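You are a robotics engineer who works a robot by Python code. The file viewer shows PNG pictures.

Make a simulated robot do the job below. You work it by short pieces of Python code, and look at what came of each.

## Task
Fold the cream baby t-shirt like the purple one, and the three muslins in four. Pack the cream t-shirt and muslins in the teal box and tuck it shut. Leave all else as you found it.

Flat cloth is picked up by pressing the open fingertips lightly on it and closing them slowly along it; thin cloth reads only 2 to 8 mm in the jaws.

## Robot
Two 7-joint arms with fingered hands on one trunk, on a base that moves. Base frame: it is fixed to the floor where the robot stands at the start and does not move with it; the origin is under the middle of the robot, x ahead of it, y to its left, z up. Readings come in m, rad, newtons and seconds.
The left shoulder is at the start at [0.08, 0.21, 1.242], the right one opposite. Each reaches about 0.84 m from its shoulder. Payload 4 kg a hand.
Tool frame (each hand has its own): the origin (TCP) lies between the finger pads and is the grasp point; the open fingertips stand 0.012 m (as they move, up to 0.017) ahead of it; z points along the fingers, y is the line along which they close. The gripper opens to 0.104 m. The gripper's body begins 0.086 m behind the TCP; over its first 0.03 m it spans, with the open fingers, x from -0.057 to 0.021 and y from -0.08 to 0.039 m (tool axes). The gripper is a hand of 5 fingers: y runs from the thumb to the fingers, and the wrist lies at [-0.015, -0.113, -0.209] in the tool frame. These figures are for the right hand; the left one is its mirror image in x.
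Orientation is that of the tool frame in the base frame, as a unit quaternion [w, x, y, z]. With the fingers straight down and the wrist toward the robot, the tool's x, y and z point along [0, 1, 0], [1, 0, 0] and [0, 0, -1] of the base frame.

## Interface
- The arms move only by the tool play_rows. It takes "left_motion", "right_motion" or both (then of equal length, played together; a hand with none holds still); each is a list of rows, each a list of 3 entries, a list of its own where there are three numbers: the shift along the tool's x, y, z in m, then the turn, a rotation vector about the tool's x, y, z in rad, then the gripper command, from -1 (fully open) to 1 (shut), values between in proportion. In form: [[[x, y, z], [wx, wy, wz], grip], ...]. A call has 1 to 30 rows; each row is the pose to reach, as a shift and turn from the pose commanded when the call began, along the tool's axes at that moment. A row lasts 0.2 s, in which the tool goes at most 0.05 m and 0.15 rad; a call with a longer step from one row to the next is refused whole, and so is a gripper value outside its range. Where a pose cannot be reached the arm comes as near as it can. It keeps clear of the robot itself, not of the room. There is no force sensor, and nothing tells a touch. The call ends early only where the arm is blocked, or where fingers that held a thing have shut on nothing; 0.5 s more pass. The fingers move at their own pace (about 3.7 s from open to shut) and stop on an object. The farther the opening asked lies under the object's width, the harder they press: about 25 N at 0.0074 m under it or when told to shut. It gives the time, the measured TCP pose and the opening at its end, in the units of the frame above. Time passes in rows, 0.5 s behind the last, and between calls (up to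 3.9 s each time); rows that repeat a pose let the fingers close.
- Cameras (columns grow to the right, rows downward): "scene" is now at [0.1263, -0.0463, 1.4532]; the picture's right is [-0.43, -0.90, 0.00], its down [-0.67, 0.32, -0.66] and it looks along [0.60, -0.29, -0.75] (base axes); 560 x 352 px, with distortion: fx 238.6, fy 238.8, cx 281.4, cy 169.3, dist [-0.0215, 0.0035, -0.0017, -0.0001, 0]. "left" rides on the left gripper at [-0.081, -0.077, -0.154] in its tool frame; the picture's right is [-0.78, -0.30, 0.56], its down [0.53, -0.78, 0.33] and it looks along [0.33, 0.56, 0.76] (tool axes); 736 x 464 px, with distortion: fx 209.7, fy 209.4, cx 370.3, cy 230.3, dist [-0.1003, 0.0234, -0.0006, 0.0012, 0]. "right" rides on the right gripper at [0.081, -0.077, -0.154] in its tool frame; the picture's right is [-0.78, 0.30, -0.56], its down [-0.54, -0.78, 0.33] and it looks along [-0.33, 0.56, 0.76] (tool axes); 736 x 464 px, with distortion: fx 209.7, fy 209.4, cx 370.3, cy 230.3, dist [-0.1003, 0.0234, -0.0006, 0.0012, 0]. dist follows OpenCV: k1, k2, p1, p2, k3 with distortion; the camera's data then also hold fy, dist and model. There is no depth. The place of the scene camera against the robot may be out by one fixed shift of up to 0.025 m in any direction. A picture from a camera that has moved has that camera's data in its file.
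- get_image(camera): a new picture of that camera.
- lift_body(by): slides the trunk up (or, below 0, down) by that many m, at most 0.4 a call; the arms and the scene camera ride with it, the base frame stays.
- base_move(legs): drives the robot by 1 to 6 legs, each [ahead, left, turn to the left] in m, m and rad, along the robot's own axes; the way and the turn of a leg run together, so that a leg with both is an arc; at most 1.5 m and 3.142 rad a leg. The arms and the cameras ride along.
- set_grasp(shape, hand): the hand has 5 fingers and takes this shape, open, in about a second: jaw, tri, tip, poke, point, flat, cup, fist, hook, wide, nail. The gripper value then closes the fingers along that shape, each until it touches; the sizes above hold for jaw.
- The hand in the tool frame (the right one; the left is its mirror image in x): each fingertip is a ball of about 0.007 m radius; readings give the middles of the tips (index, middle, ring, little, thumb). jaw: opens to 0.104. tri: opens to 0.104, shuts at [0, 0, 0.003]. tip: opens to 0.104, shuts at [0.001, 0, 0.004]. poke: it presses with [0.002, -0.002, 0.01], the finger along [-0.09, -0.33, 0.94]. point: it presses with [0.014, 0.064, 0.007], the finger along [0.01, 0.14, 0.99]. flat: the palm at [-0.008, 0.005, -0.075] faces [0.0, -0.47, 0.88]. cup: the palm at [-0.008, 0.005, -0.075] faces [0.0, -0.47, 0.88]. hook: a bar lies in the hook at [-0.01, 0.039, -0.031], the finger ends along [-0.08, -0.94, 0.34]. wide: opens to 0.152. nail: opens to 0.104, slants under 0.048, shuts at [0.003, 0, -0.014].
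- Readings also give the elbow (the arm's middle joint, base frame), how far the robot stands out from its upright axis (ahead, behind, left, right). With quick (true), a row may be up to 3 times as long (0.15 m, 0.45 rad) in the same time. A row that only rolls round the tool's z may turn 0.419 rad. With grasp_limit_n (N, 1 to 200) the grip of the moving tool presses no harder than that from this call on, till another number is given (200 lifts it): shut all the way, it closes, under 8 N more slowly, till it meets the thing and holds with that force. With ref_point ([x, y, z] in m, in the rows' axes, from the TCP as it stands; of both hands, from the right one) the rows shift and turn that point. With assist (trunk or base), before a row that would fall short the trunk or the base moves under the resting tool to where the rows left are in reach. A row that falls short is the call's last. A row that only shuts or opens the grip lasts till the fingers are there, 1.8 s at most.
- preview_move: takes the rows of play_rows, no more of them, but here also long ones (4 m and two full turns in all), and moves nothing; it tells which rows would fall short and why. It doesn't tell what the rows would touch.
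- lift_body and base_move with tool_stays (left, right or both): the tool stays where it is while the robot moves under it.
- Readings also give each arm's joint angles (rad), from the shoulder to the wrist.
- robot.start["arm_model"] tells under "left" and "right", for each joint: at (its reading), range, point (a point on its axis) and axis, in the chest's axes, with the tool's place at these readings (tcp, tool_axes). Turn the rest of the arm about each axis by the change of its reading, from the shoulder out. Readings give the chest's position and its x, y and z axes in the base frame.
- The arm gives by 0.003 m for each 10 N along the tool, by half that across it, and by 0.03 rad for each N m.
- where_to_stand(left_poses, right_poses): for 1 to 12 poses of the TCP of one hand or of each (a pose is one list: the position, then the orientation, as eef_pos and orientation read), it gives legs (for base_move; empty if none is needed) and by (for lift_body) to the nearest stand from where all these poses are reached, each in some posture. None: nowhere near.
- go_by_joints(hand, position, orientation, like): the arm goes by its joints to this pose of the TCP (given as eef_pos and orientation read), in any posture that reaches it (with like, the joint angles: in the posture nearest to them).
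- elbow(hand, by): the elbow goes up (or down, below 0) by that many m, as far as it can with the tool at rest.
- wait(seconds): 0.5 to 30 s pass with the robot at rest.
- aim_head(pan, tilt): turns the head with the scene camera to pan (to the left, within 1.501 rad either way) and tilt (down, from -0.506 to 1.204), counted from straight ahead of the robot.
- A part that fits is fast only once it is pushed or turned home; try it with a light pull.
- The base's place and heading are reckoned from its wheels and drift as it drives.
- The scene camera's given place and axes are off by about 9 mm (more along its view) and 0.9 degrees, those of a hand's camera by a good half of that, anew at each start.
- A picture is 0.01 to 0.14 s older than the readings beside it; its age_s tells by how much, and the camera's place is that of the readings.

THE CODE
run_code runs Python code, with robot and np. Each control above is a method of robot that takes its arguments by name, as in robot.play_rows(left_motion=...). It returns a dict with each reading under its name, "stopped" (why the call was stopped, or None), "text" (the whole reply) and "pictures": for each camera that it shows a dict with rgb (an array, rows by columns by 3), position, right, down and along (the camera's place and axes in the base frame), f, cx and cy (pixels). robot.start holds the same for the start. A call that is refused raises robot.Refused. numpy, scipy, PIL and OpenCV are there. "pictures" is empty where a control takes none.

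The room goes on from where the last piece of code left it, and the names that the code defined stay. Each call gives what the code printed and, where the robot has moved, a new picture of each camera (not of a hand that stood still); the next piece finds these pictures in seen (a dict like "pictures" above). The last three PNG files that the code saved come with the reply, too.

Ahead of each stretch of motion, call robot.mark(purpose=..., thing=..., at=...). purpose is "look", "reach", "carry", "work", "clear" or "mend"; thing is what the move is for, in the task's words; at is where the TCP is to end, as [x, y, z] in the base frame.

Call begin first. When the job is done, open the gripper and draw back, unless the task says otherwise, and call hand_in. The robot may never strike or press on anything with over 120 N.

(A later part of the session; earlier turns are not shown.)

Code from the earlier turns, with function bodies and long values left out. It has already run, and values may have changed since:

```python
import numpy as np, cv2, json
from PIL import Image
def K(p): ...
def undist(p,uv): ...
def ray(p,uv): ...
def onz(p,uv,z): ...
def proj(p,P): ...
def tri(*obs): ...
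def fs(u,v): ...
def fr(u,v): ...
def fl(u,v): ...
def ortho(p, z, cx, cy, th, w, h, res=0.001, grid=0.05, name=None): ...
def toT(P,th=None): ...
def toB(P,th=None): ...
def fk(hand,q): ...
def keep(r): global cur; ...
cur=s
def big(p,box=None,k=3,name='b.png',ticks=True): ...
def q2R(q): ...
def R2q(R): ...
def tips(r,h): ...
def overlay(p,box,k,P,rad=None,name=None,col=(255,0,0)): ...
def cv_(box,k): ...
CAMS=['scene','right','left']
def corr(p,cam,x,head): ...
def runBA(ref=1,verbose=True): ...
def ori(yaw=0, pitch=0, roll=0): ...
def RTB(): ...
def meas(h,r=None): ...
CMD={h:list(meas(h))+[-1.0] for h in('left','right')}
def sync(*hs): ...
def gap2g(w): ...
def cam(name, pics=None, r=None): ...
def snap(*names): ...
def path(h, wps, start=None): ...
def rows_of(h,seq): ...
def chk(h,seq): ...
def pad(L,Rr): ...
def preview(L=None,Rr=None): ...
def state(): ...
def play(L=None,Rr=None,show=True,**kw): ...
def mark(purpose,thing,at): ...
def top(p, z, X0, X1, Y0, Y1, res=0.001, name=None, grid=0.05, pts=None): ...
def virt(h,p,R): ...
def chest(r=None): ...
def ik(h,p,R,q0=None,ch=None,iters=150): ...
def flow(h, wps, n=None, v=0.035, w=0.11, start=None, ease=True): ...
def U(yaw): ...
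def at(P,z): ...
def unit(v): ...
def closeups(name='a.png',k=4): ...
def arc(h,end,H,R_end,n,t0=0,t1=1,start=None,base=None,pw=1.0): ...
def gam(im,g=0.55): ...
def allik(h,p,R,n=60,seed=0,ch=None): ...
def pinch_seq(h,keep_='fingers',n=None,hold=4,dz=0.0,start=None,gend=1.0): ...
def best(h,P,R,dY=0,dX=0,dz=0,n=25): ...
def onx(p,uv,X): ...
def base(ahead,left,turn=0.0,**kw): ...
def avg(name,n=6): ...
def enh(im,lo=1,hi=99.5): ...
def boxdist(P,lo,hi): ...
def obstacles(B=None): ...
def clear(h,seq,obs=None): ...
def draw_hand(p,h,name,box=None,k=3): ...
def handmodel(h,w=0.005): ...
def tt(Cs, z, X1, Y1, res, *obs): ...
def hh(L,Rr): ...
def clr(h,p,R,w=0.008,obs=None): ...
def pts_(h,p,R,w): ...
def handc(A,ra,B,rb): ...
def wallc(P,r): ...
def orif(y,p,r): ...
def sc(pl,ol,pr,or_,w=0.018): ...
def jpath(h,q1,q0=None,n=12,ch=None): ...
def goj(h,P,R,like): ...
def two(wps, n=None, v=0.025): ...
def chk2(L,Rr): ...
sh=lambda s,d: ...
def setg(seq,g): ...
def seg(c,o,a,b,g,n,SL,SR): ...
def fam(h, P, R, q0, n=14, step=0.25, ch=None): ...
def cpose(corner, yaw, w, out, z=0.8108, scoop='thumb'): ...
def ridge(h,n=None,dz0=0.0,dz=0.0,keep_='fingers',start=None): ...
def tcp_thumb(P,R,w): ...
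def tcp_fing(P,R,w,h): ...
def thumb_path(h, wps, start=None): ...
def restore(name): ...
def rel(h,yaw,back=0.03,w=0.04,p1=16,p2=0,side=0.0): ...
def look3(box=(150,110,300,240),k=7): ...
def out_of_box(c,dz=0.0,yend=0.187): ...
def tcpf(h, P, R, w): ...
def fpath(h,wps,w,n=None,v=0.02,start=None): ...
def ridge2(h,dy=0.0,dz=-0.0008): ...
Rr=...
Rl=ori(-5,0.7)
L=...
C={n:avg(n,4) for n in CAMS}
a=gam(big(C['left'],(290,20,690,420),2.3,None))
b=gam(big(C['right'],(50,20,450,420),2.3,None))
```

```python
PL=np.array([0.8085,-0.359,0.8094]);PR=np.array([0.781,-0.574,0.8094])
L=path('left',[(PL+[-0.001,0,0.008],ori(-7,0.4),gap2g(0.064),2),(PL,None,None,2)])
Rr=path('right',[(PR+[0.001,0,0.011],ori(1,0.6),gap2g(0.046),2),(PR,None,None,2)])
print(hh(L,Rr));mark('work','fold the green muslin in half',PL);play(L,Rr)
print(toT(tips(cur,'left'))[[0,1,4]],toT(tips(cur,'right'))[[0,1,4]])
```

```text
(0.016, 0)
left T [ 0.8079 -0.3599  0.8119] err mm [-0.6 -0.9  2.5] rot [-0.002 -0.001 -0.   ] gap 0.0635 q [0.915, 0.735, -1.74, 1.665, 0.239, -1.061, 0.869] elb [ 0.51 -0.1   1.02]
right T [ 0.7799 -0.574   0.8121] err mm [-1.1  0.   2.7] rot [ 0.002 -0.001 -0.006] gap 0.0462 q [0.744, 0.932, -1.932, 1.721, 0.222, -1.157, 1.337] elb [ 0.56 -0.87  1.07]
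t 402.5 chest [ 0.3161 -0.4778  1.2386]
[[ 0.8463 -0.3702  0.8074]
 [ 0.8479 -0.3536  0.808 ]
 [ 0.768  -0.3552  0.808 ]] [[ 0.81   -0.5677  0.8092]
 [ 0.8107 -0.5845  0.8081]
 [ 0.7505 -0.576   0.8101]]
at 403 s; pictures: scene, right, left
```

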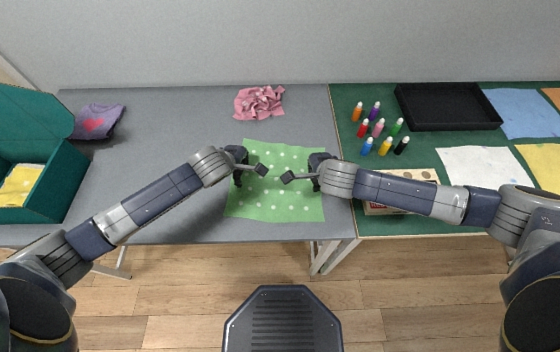

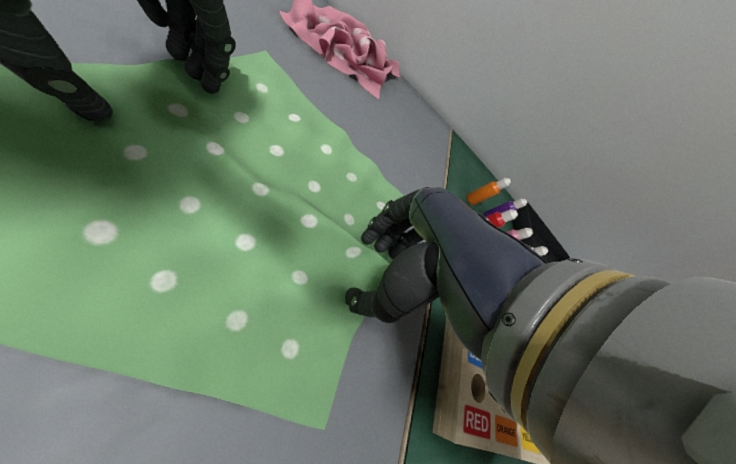

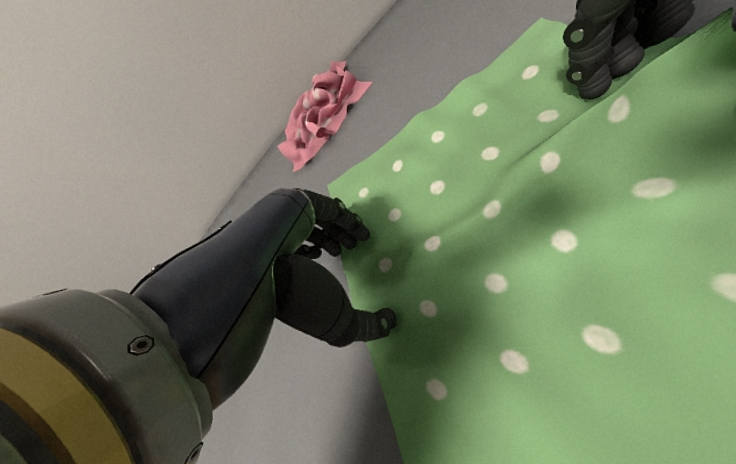

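```python
L=path('left',[(PL+[0,-0.0005,-0.0002],None,gap2g(0.034),8)])
Rr=path('right',[(PR+[0.008,0,-0.0002],None,gap2g(0.026),8)])
play(L,Rr,grasp_limit_n=10);C={n:avg(n,3) for n in('left','right')}
def pinchview(C,name='a.png'):
    a=gam(big(C['left'],(300,190,460,350),3.5,None));b=gam(big(C['right'],(40,10,240,170),3.5,None));c=gam(big(C['right'],(280,190,440,350),3.5,None));d=gam(big(C['left'],(520,0,720,160),3.5,None))
    Image.fromarray(np.vstack([np.hstack([a,b]),np.hstack([c,d])])).save(name)
pinchview(C);print(toT(tips(cur,'left'))[[0,1,4]],toT(tips(cur,'right'))[[0,1,4]])
Image.fromarray(np.hstack([top(C[n],0.804,0.62,0.98,-0.66,-0.30,0.0005,grid=0.02) for n in('left','right')])).save('b.png')
```

```text
left T [ 0.8096 -0.3601  0.8123] err mm [ 1.1 -0.6  3.1] rot [-0.008 -0.002 -0.   ] gap 0.0335 q [0.915, 0.737, -1.737, 1.667, 0.236, -1.059, 0.871] elb [ 0.51 -0.1   1.02]
right T [ 0.7887 -0.5742  0.8123] err mm [-0.3 -0.2  3.1] rot [-0.001 -0.001 -0.004] gap 0.0245 q [0.724, 0.951, -1.918, 1.698, 0.243, -1.143, 1.337] elb [ 0.56 -0.87  1.07]
t 405.4 chest [ 0.3163 -0.4777  1.2374]
[[ 0.8322 -0.3688  0.8087]
 [ 0.8338 -0.3518  0.8087]
 [ 0.7851 -0.3566  0.8086]] [[ 0.8083 -0.5677  0.8088]
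 [ 0.8098 -0.5856  0.8079]
 [ 0.7697 -0.5757  0.809 ]]
at 406 s; pictures: scene, right, left, a.png, b.png
```

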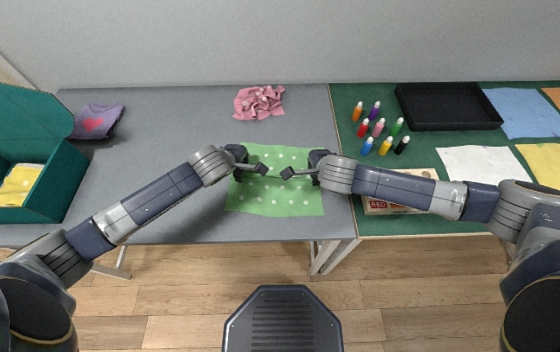

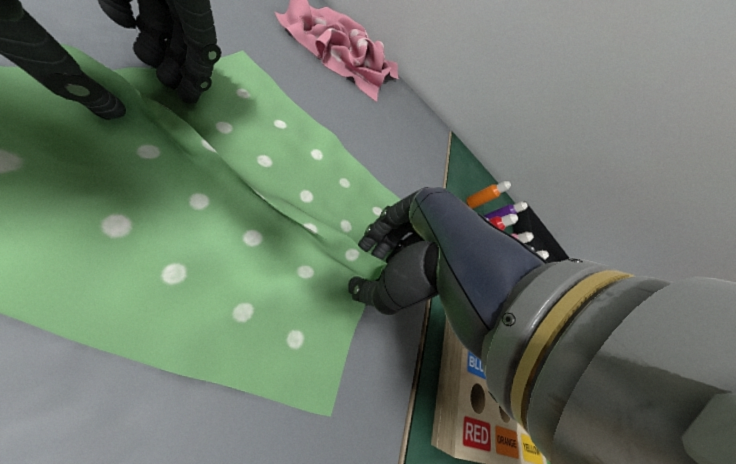

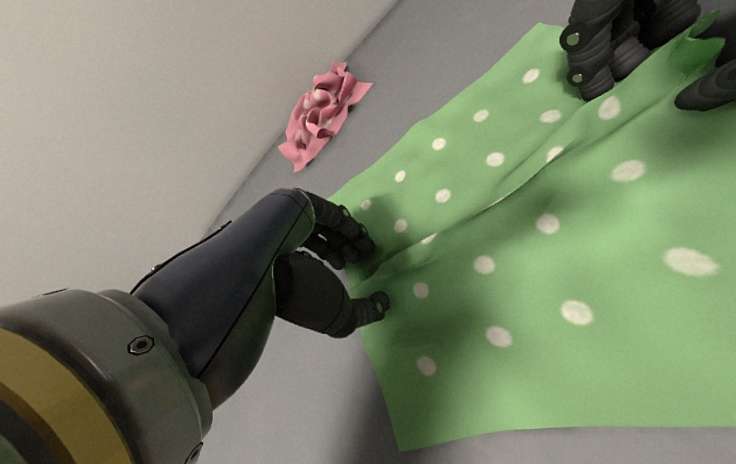

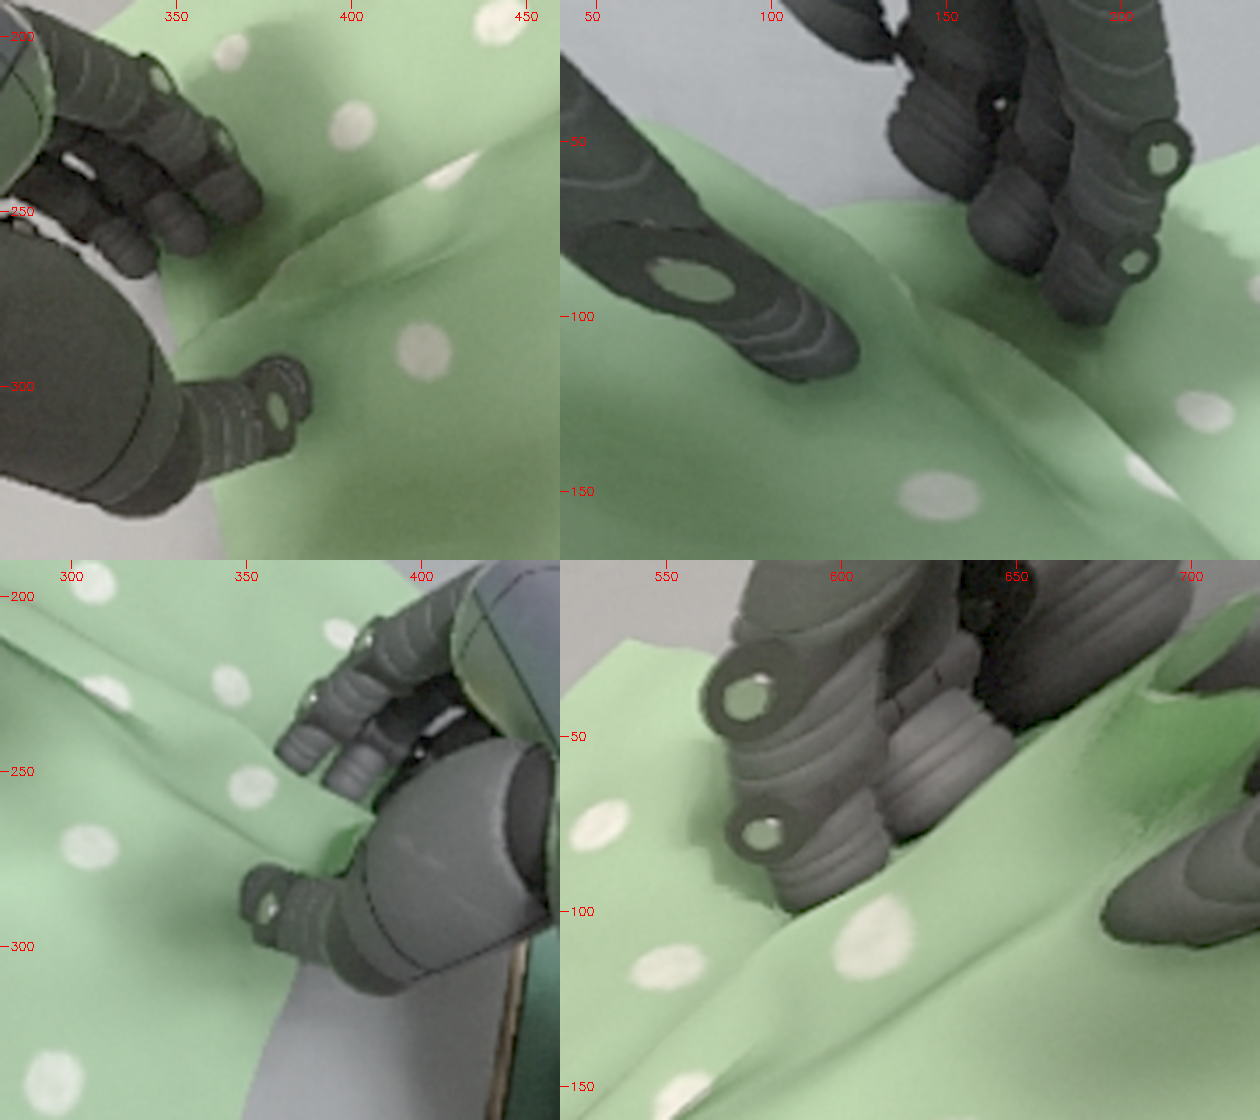

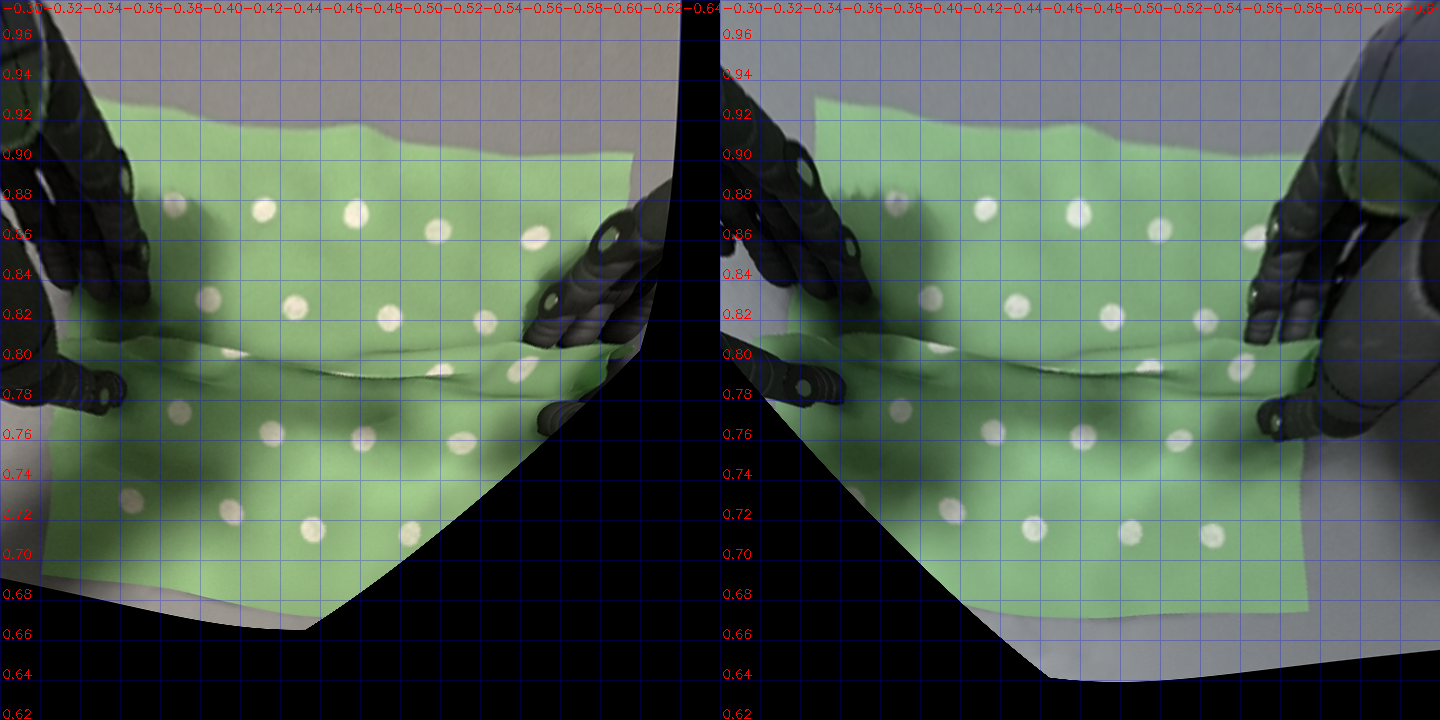

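```python
C={n:avg(n,8) for n in CAMS}
a=enh(big(C['left'],(330,220,450,320),8,None)) if False else gam(big(C['left'],(330,220,450,320),8,None));b=gam(big(C['right'],(90,60,230,160),8,None));Image.fromarray(np.hstack([a,b])).save('a.png')
print(tri((C['left'],(429,238)),(C['right'],(208,145))))
print(tri((C['left'],(352,289)),(C['right'],(70,45))))
print(tri((C['left'],(611,106)),(C['right'],(352,254))))
```

```text
(array([ 0.7952, -0.4192,  0.822 ]), [0.0005, 0.0005])
(array([ 0.7873, -0.3599,  0.8439]), [0.0013, 0.0013])
(array([ 0.7945, -0.5591,  0.808 ]), [0.0002, 0.0002])
at 406 s; pictures: none, as the robot has not moved
```

```python
a=gam(big(C['left'],(330,220,450,320),7,None));b=gam(big(C['right'],(50,30,230,170),5,None));Image.fromarray(np.hstack([a,b])).save('c.png')
```

```text
at 406 s; pictures: c.png
```

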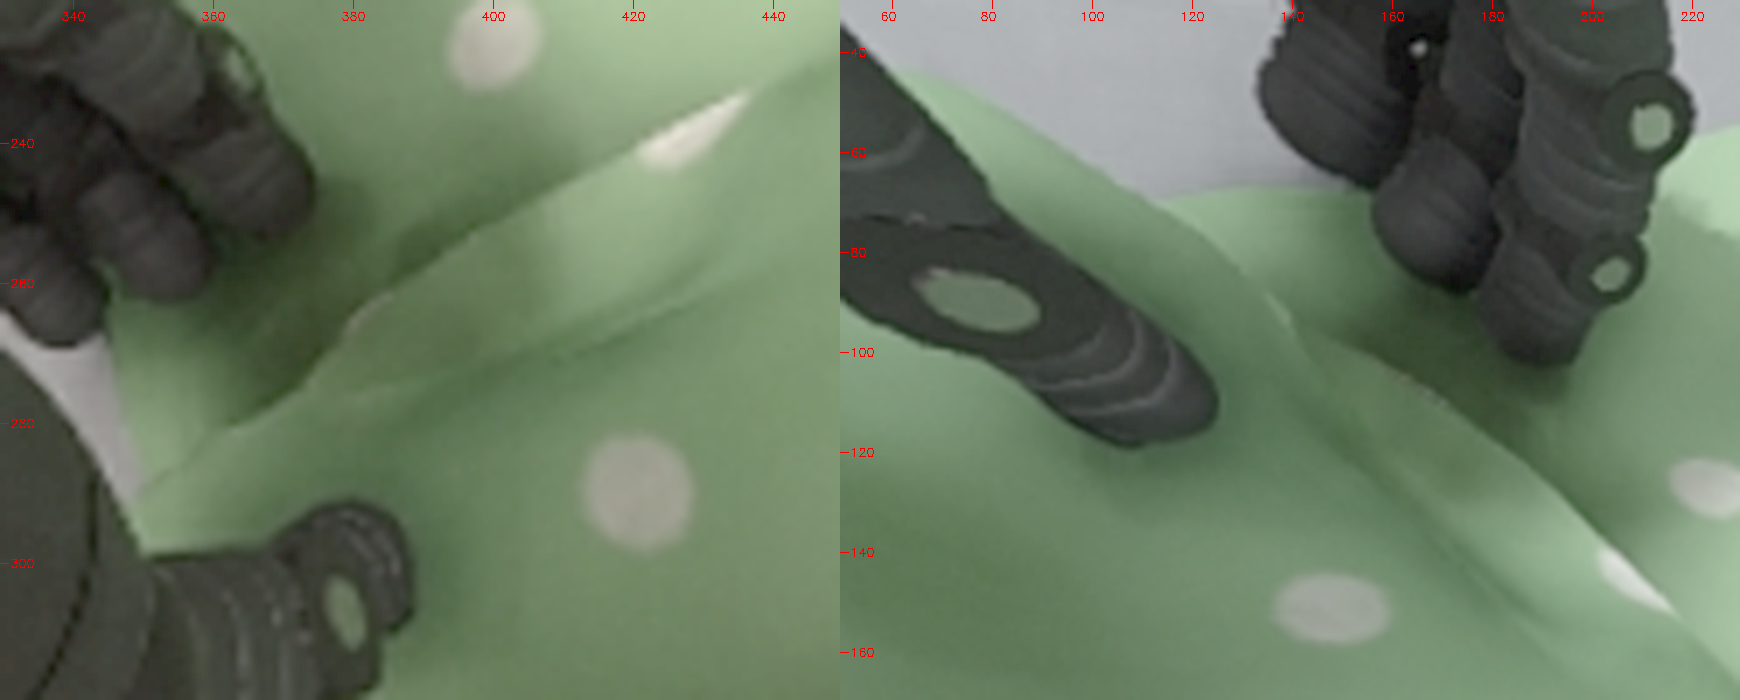

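```python
L=ridge('left',keep_='mid',dz=0.0005,n=7);Rr=ridge('right',keep_='mid',dz=0.0005,n=7)
play(L,Rr,grasp_limit_n=9);C={n:avg(n,3) for n in('left','right')}
pinchview(C);print(toT(tips(cur,'left'))[[0,1,4]],toT(tips(cur,'right'))[[0,1,4]])
Image.fromarray(np.hstack([top(C[n],0.804,0.62,0.98,-0.66,-0.30,0.0005,grid=0.02) for n in('left','right')])).save('b.png')
```

```text
left T [ 0.8088 -0.36    0.8117] err mm [ 0.3 -0.5  2. ] rot [-0.007  0.001 -0.   ] gap 0.0087 q [0.916, 0.735, -1.74, 1.669, 0.234, -1.061, 0.871] elb [ 0.51 -0.1   1.02]
right T [ 0.789  -0.5741  0.8107] err mm [ 0.  -0.1  1. ] rot [-0.003 -0.002 -0.004] gap 0.0124 q [0.724, 0.948, -1.92, 1.695, 0.236, -1.141, 1.34] elb [ 0.56 -0.87  1.07]
t 409.4 chest [ 0.3166 -0.4778  1.2373]
[[ 0.8164 -0.3673  0.809 ]
 [ 0.8224 -0.3504  0.8088]
 [ 0.8047 -0.3604  0.8106]] [[ 0.7995 -0.5671  0.8084]
 [ 0.8014 -0.5854  0.8088]
 [ 0.7851 -0.5741  0.8104]]
at 409 s; pictures: scene, right, left, a.png, b.png
```

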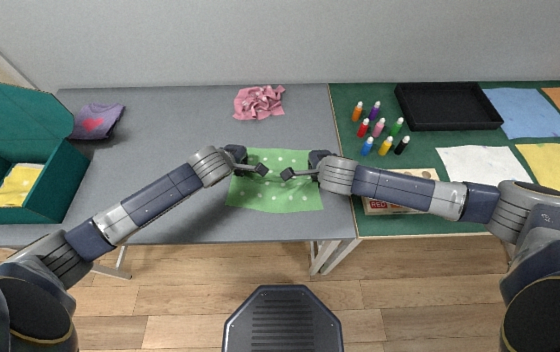

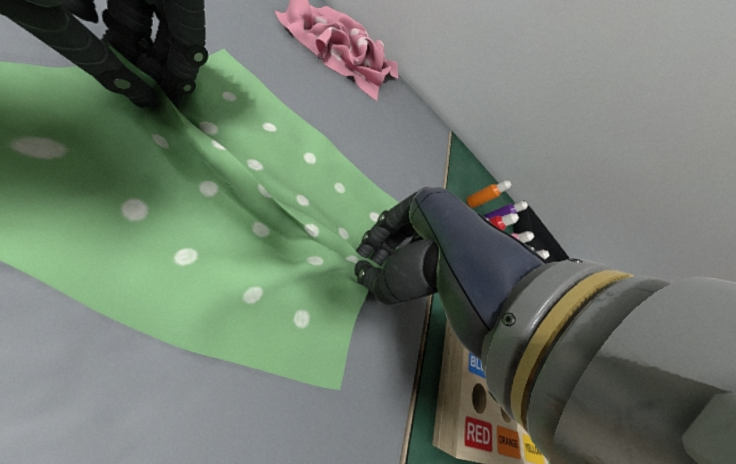

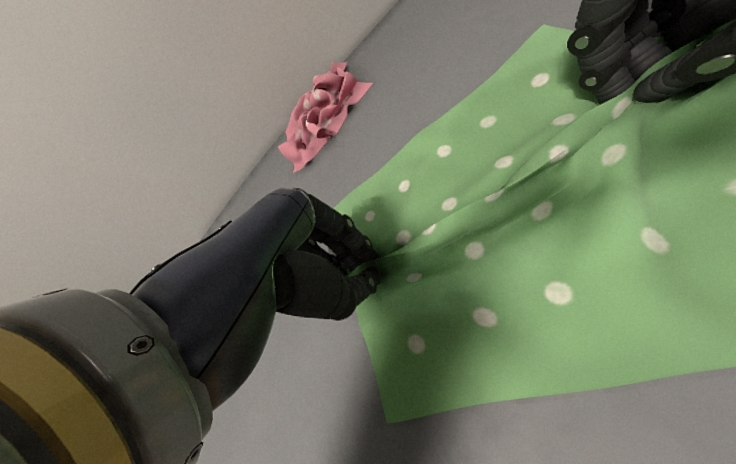

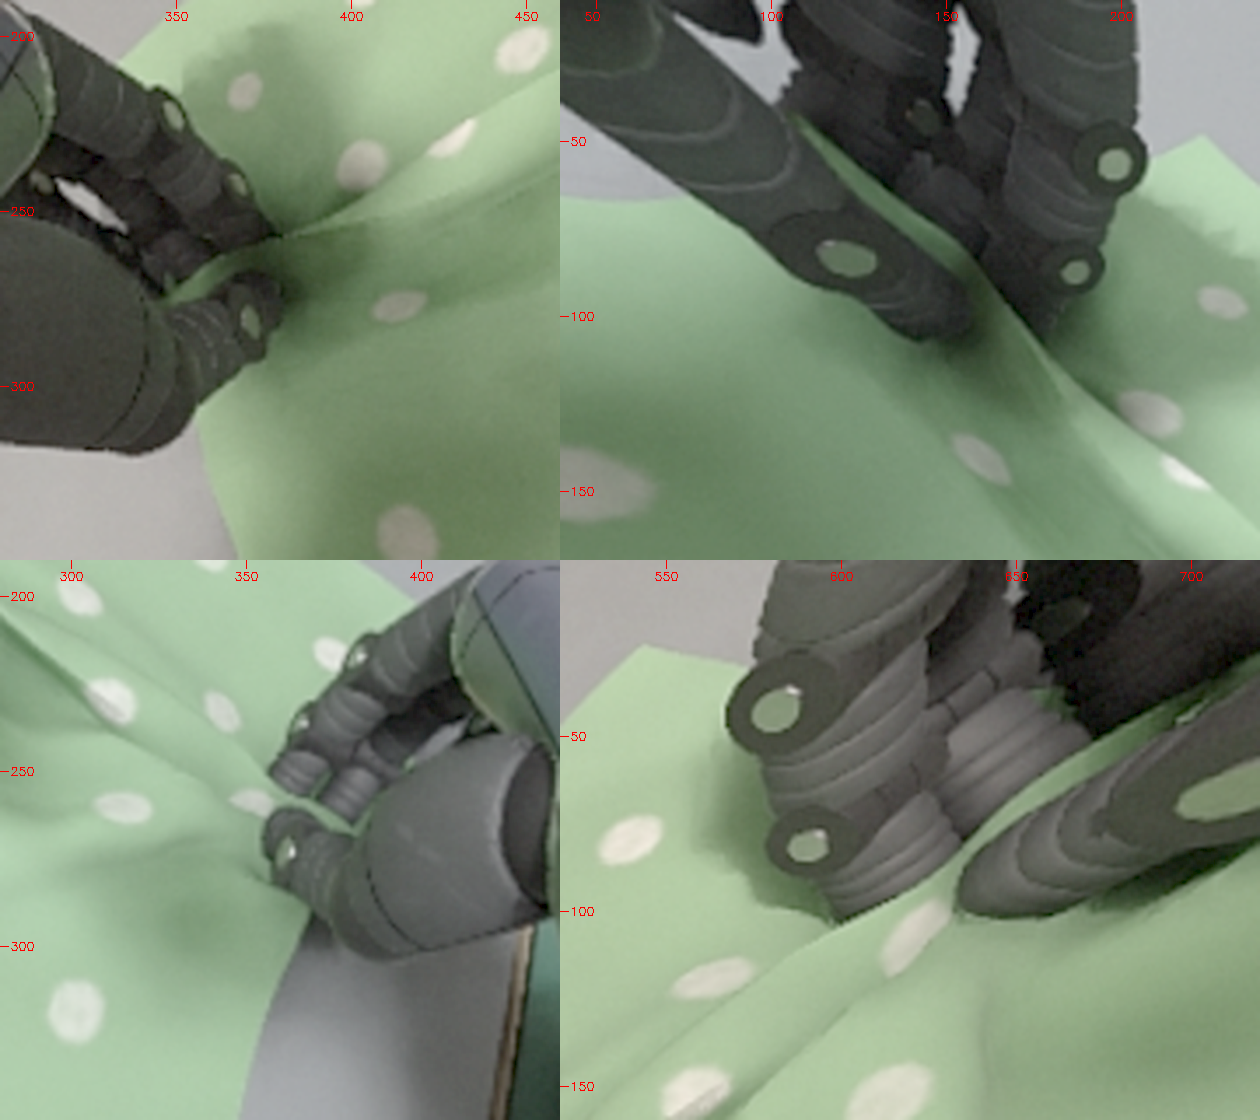

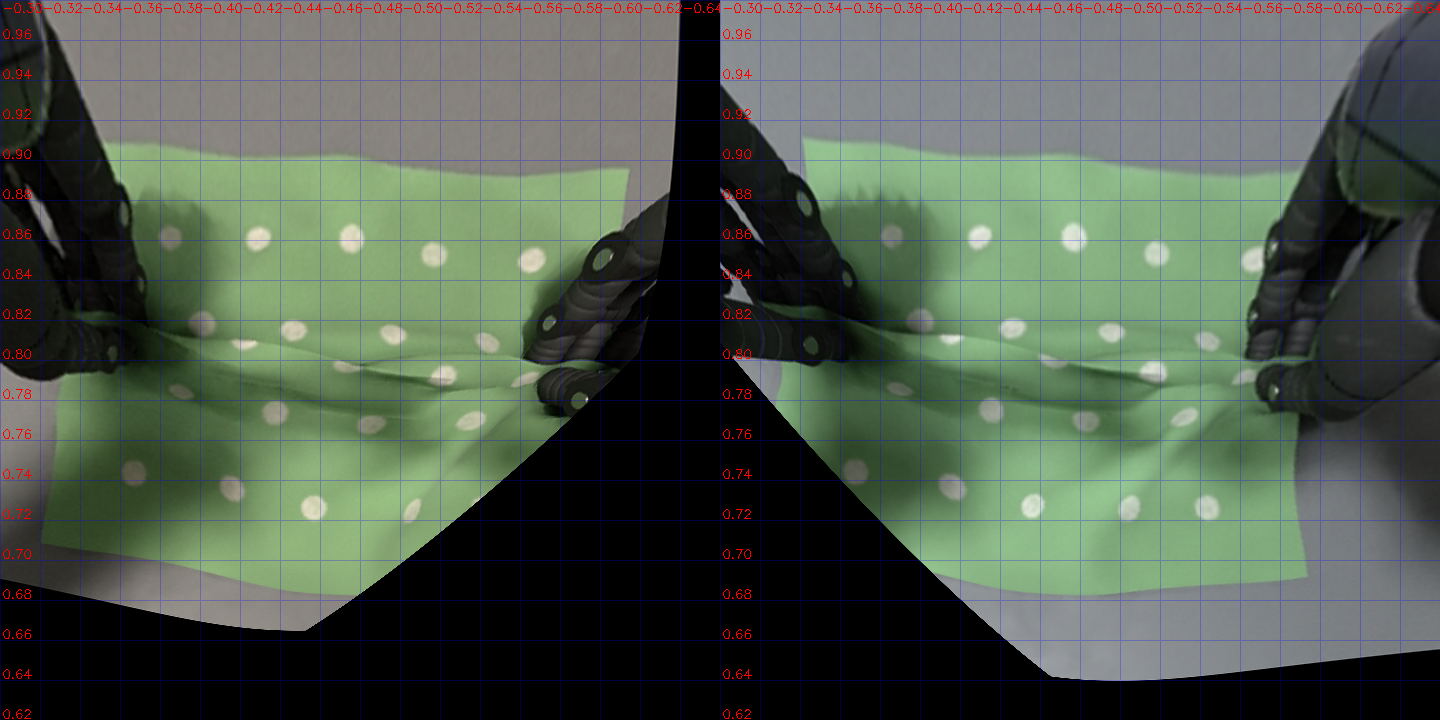

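```python
c0=(CMD['left'][0]+CMD['right'][0])/2;o0=CMD['right'][0]-CMD['left'][0];print(c0,o0)
L,Rr=two([(c0+[0,0,0.045],[-0.016,-0.216,0],(-7,0),(1,0))],n=5)
play(L,Rr);C={n:avg(n,3) for n in('left','right')}
a=gam(big(C['left'],(290,20,690,420),2.3,None));b=gam(big(C['right'],(50,20,450,420),2.3,None));Image.fromarray(np.hstack([a,b])).save('a.png')
Image.fromarray(np.hstack([top(C[n],0.804,0.62,0.98,-0.66,-0.30,0.0005,grid=0.02) for n in('left','right')])).save('b.png')
```

```text
[ 0.7988 -0.4667  0.8097] [-0.0195 -0.2145  0.    ]
left T [ 0.8064 -0.3596  0.854 ] err mm [-0.4 -0.9 -0.7] rot [ 0.001 -0.002 -0.   ] gap 0.0074 q [0.892, 0.801, -1.67, 1.768, 0.325, -1.183, 0.855] elb [ 0.52 -0.09  1.03]
right T [ 0.79   -0.5749  0.8541] err mm [-0.7 -0.2 -0.6] rot [-0.001 -0.003 -0.004] gap 0.0056 q [0.716, 1.023, -1.84, 1.789, 0.351, -1.236, 1.295] elb [ 0.57 -0.87  1.09]
t 411.0 chest [ 0.3175 -0.4778  1.2375]
at 413 s; pictures: scene, right, left, a.png, b.png
```

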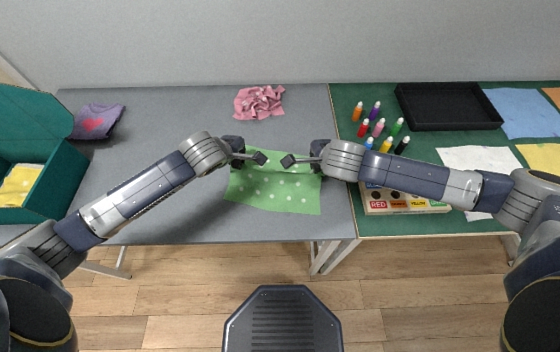

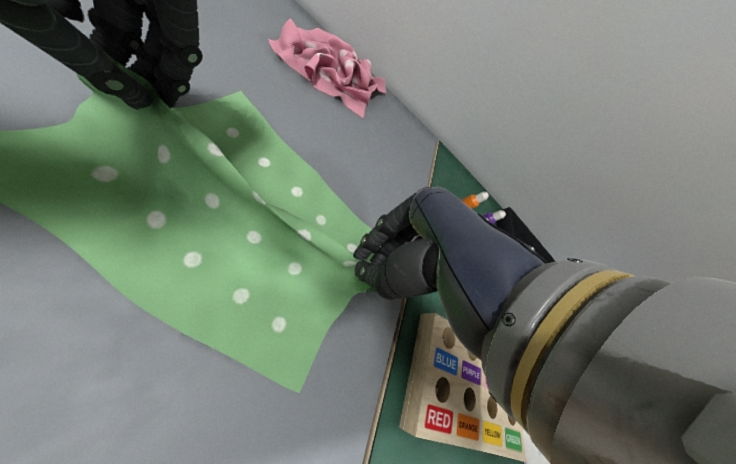

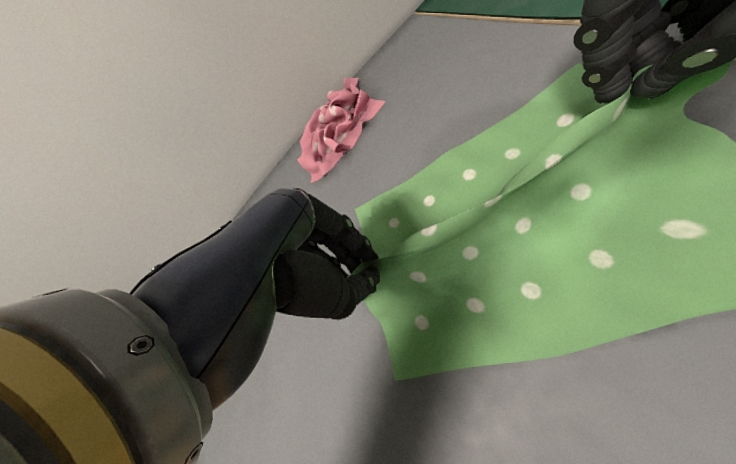

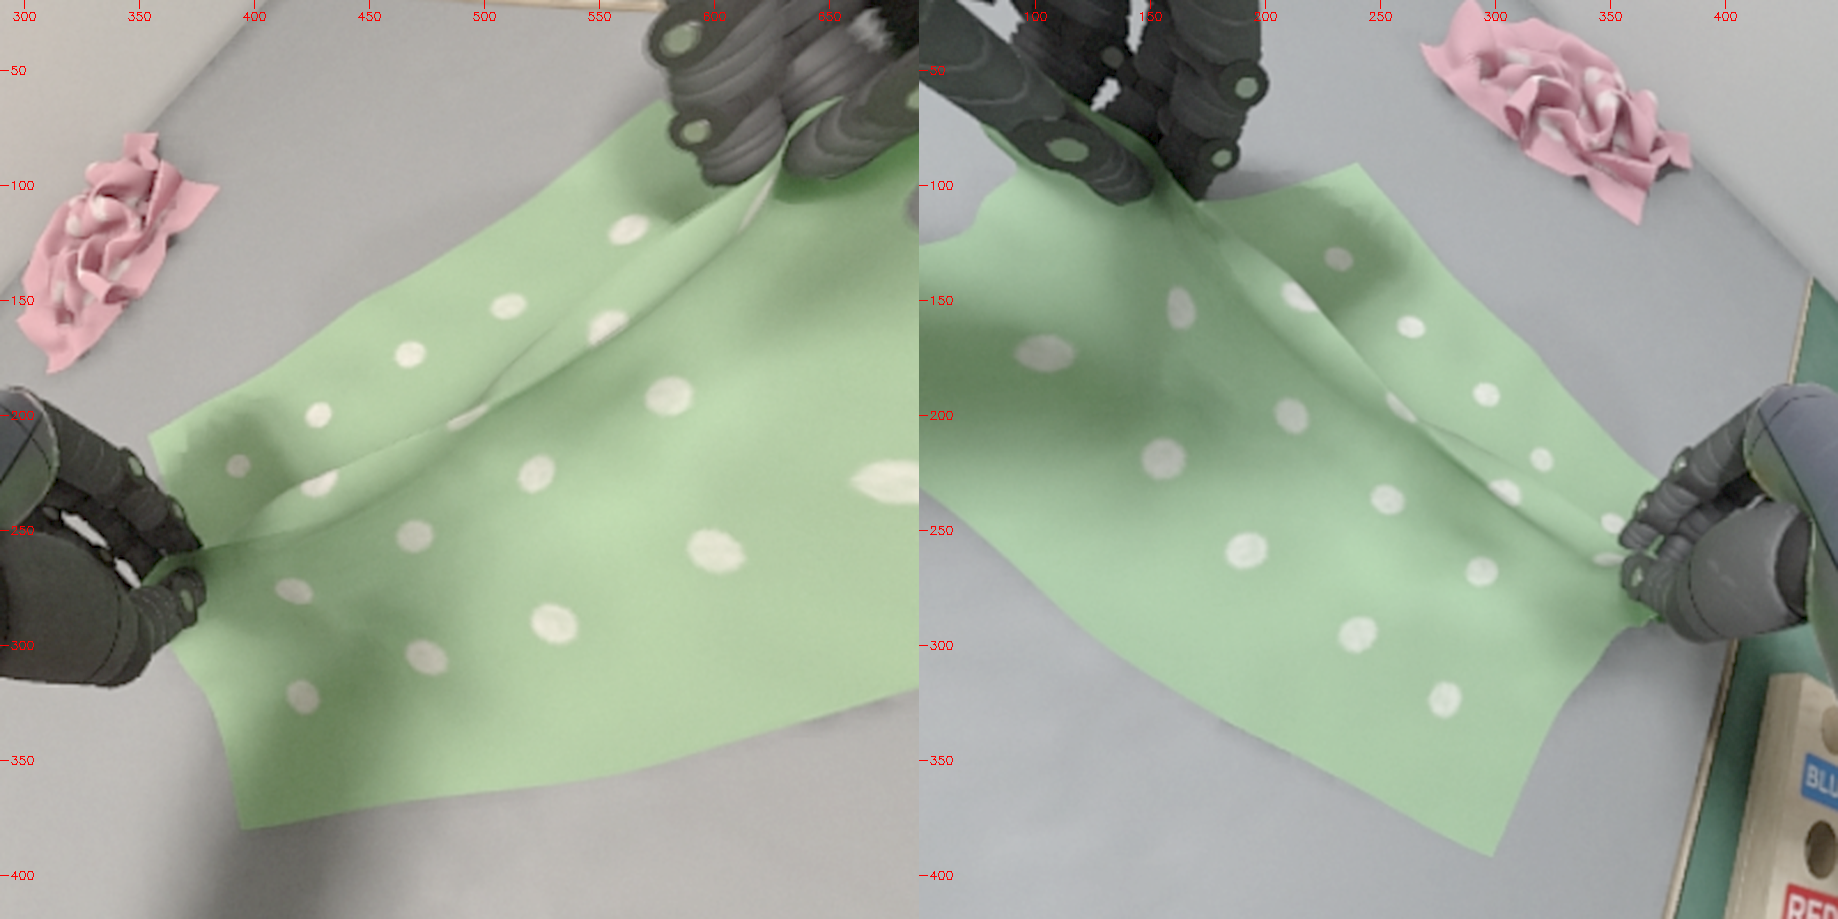

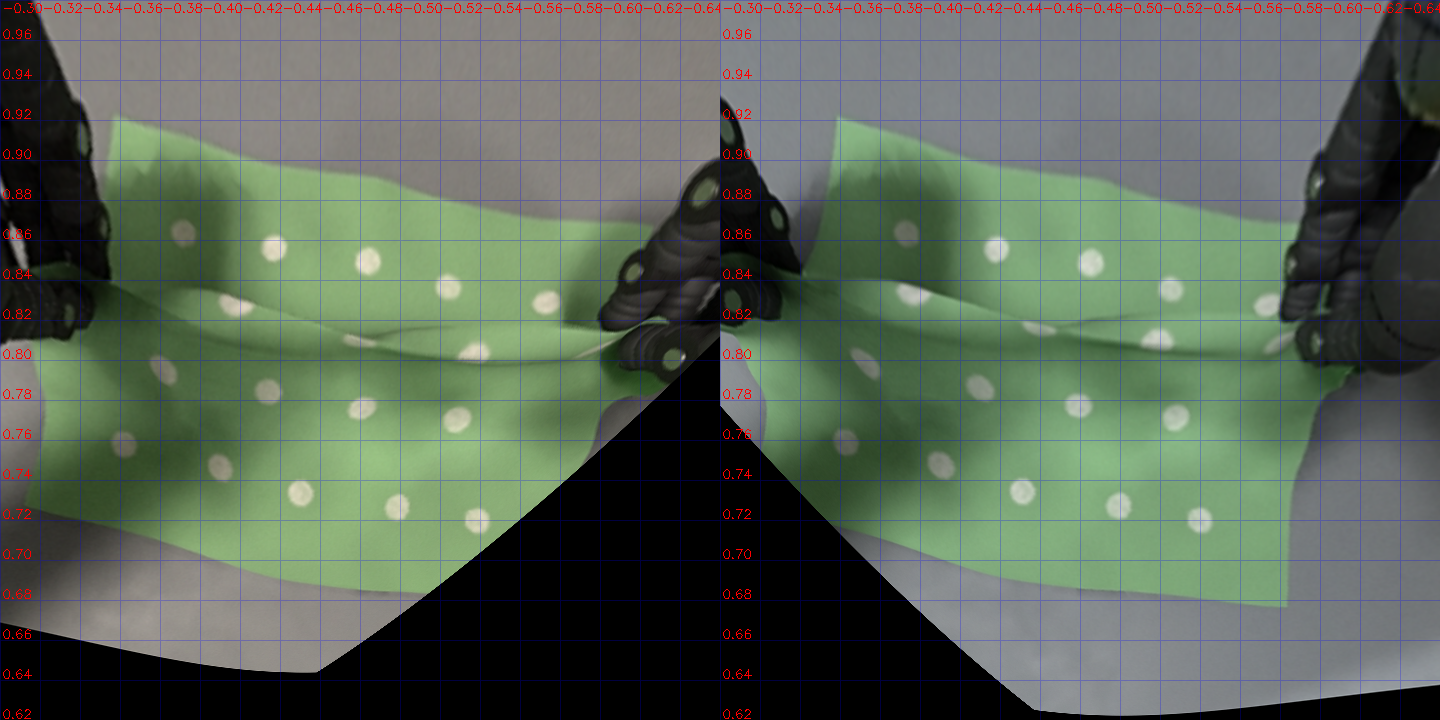

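```python
Yc=c0[1]
L,Rr=two([((0.80,Yc,0.91),[-0.014,-0.216,0.008],(-7,3),(1,3)),((0.84,Yc,0.962),[-0.012,-0.217,0.016],(-7,8),(1,8)),((0.875,Yc,0.965),[-0.012,-0.217,0.016],(-7,12),(1,12))],v=0.02)
t=preview(L,Rr);print(hh(L,Rr))
if 'every row is in reach' in t:
    play(L,Rr);C={n:avg(n,3) for n in CAMS}
    a=gam(big(C['left'],(290,20,690,420),2.3,None));b=gam(big(C['right'],(50,20,450,420),2.3,None));Image.fromarray(np.hstack([a,b])).save('a.png');big(C['scene'],(210,100,350,190),8,'b.png')
```

```text
left max step [0.021 0.029] rows 10
right max step [0.023 0.029] rows 10
every row is in reach
left fingertips at the last pose, as now bent (base frame): [[0.685, -0.676, 0.956], [0.691, -0.661, 0.955], [0.697, -0.646, 0.958], [0.704, -0.632, 0.97], [0.675, -0.666, 0.955]]
right fingertips at the last pose, as now bent (base frame): [[0.596, -0.859, 0.971], [0.588, -0.875, 0.972], [0.577, -0.888, 0.974], [0.572, -0.902, 0.986], [0.582, -0.861, 0.971]]
(0.017, 0)
left T [ 0.8805 -0.359   0.9567] err mm [-0.5 -0.7 -0.3] rot [-0.    -0.002  0.001] gap 0.0074 q [0.768, 0.956, -1.443, 1.77, 0.365, -1.176, 0.84] elb [ 0.56 -0.09  1.06]
right T [ 0.8682 -0.5749  0.9725] err mm [-0.8  0.3 -0.5] rot [ 0.002 -0.001 -0.005] gap 0.0003 q [0.639, 1.199, -1.593, 1.796, 0.414, -1.279, 1.218] elb [ 0.6  -0.87  1.13]
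t 415.9 chest [ 0.3179 -0.4777  1.2381]
at 417 s; pictures: scene, right, left, a.png, b.png
```

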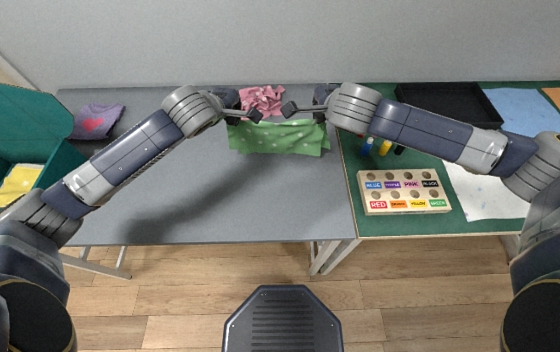

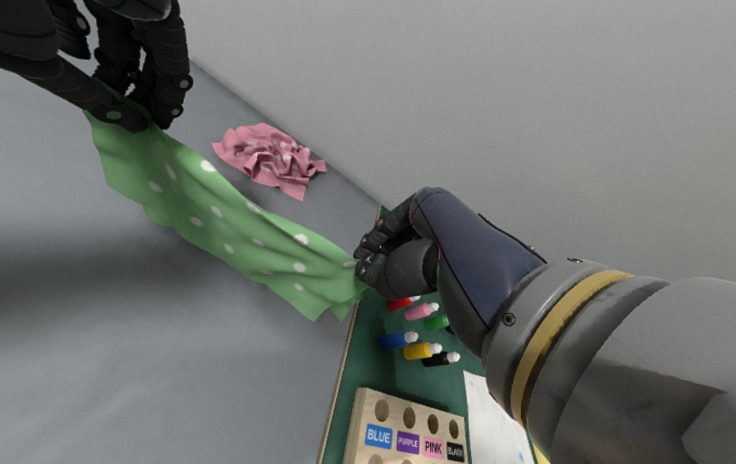

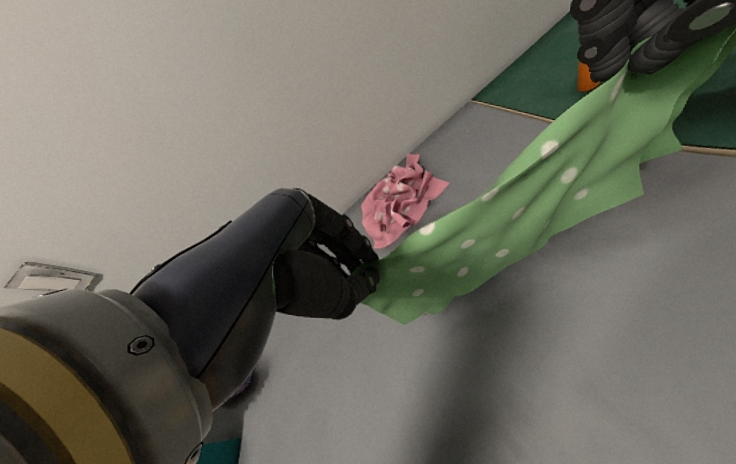

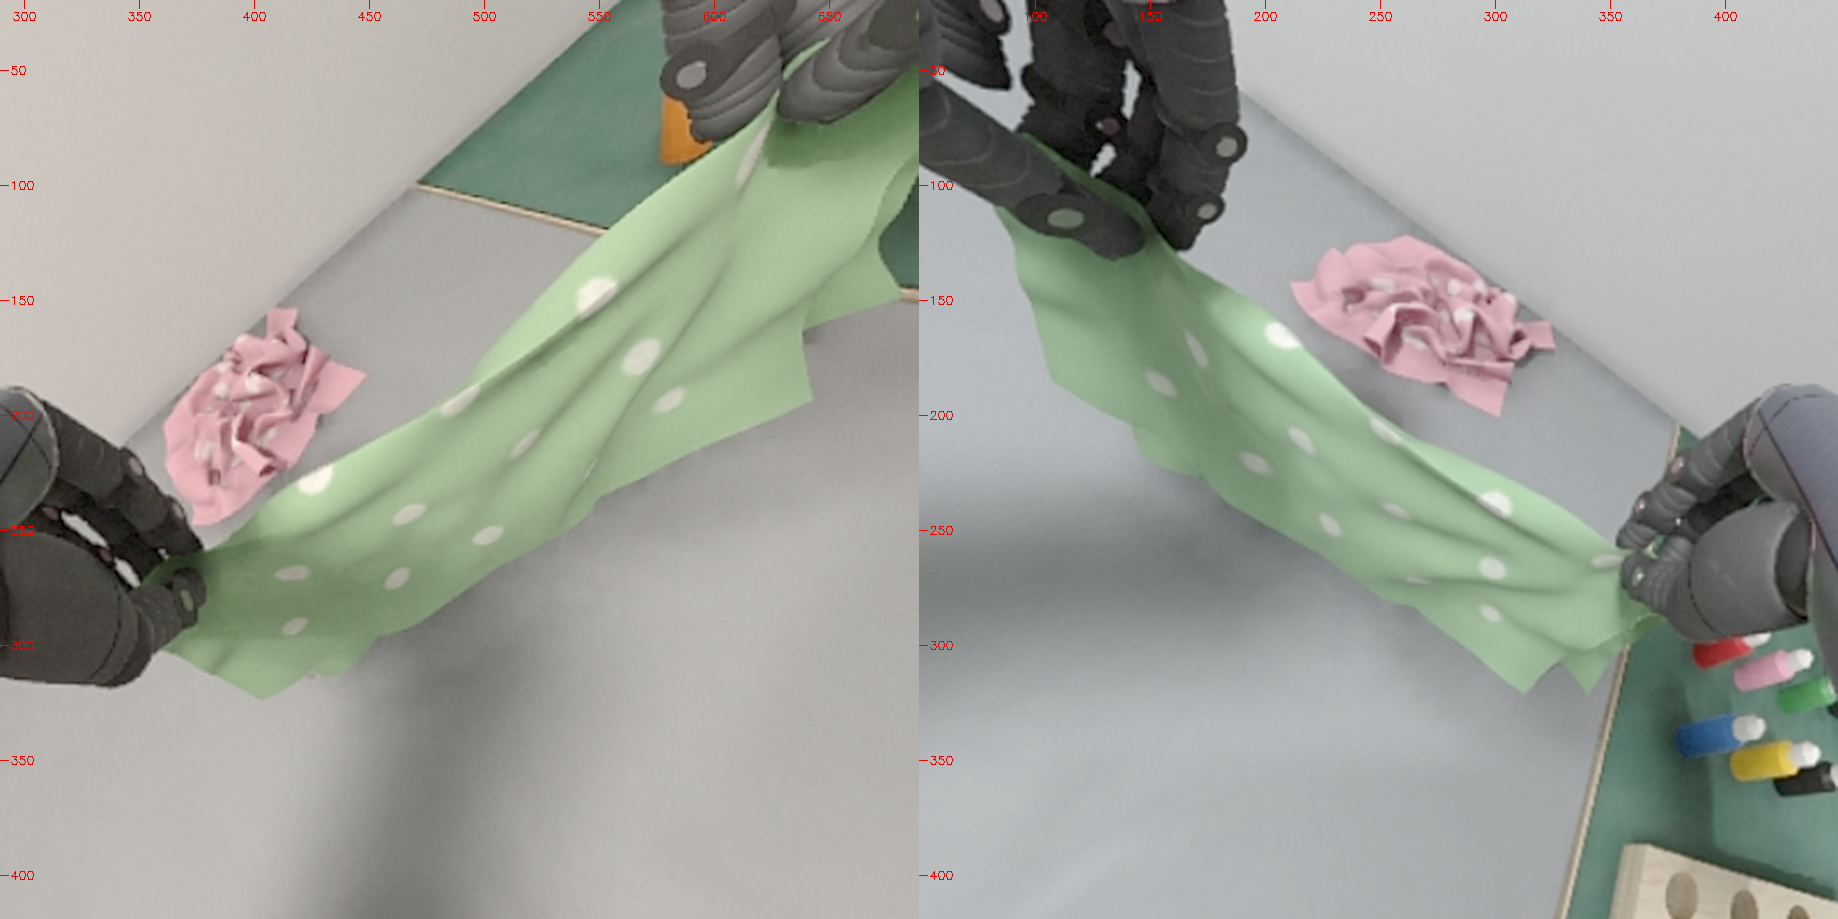

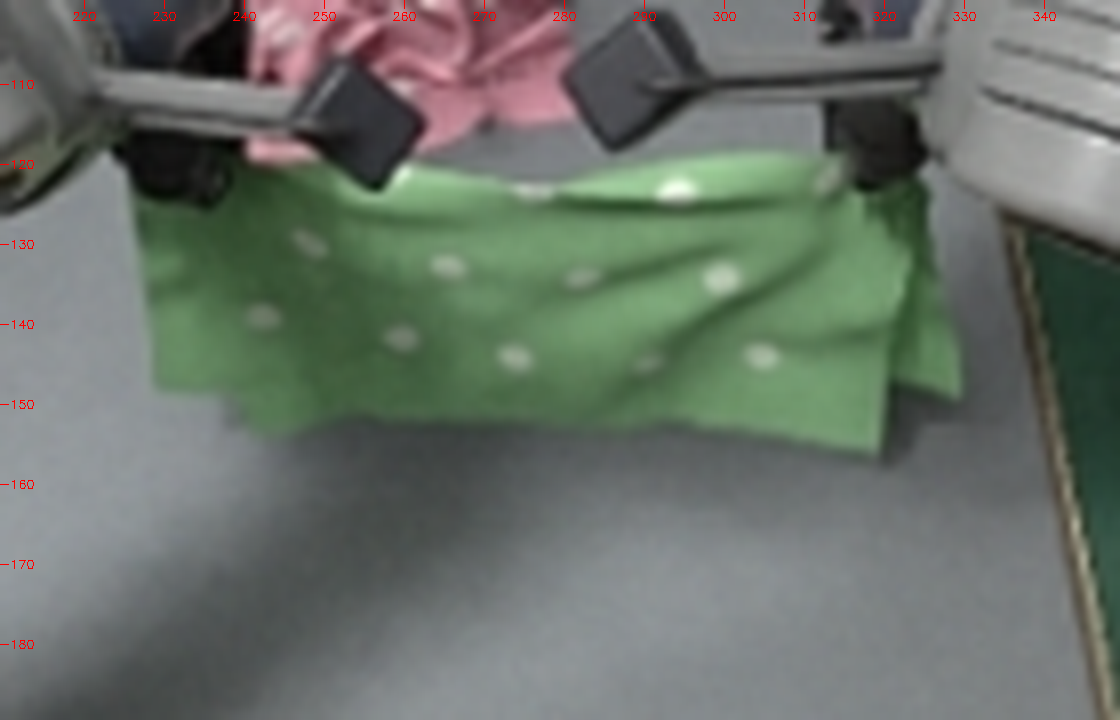

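```python
for n,a,b,c in(('NR',(643,194),(313,320),(319.5,156.5)),('FR',(682,150),(341,320),(329.5,149.5)),('NL',(404,323),(108,185),(229,148)),('FL',(432,314),(145,218),(241.5,154))):
    print(n,tri((C['left'],a),(C['right'],b),(C['scene'],c)))
```

```text
NR (array([ 0.8551, -0.5969,  0.8257]), [0.0009, 0.0015, 0.0011])
FR (array([ 0.8613, -0.6241,  0.8529]), [0.0008, 0.0019, 0.0013])
NL (array([ 0.8748, -0.3224,  0.8447]), [0.0013, 0.0006, 0.0015])
FL (array([ 0.8772, -0.3531,  0.8112]), [0.0021, 0.0015, 0.0011])
at 417 s; pictures: none, as the robot has not moved
```

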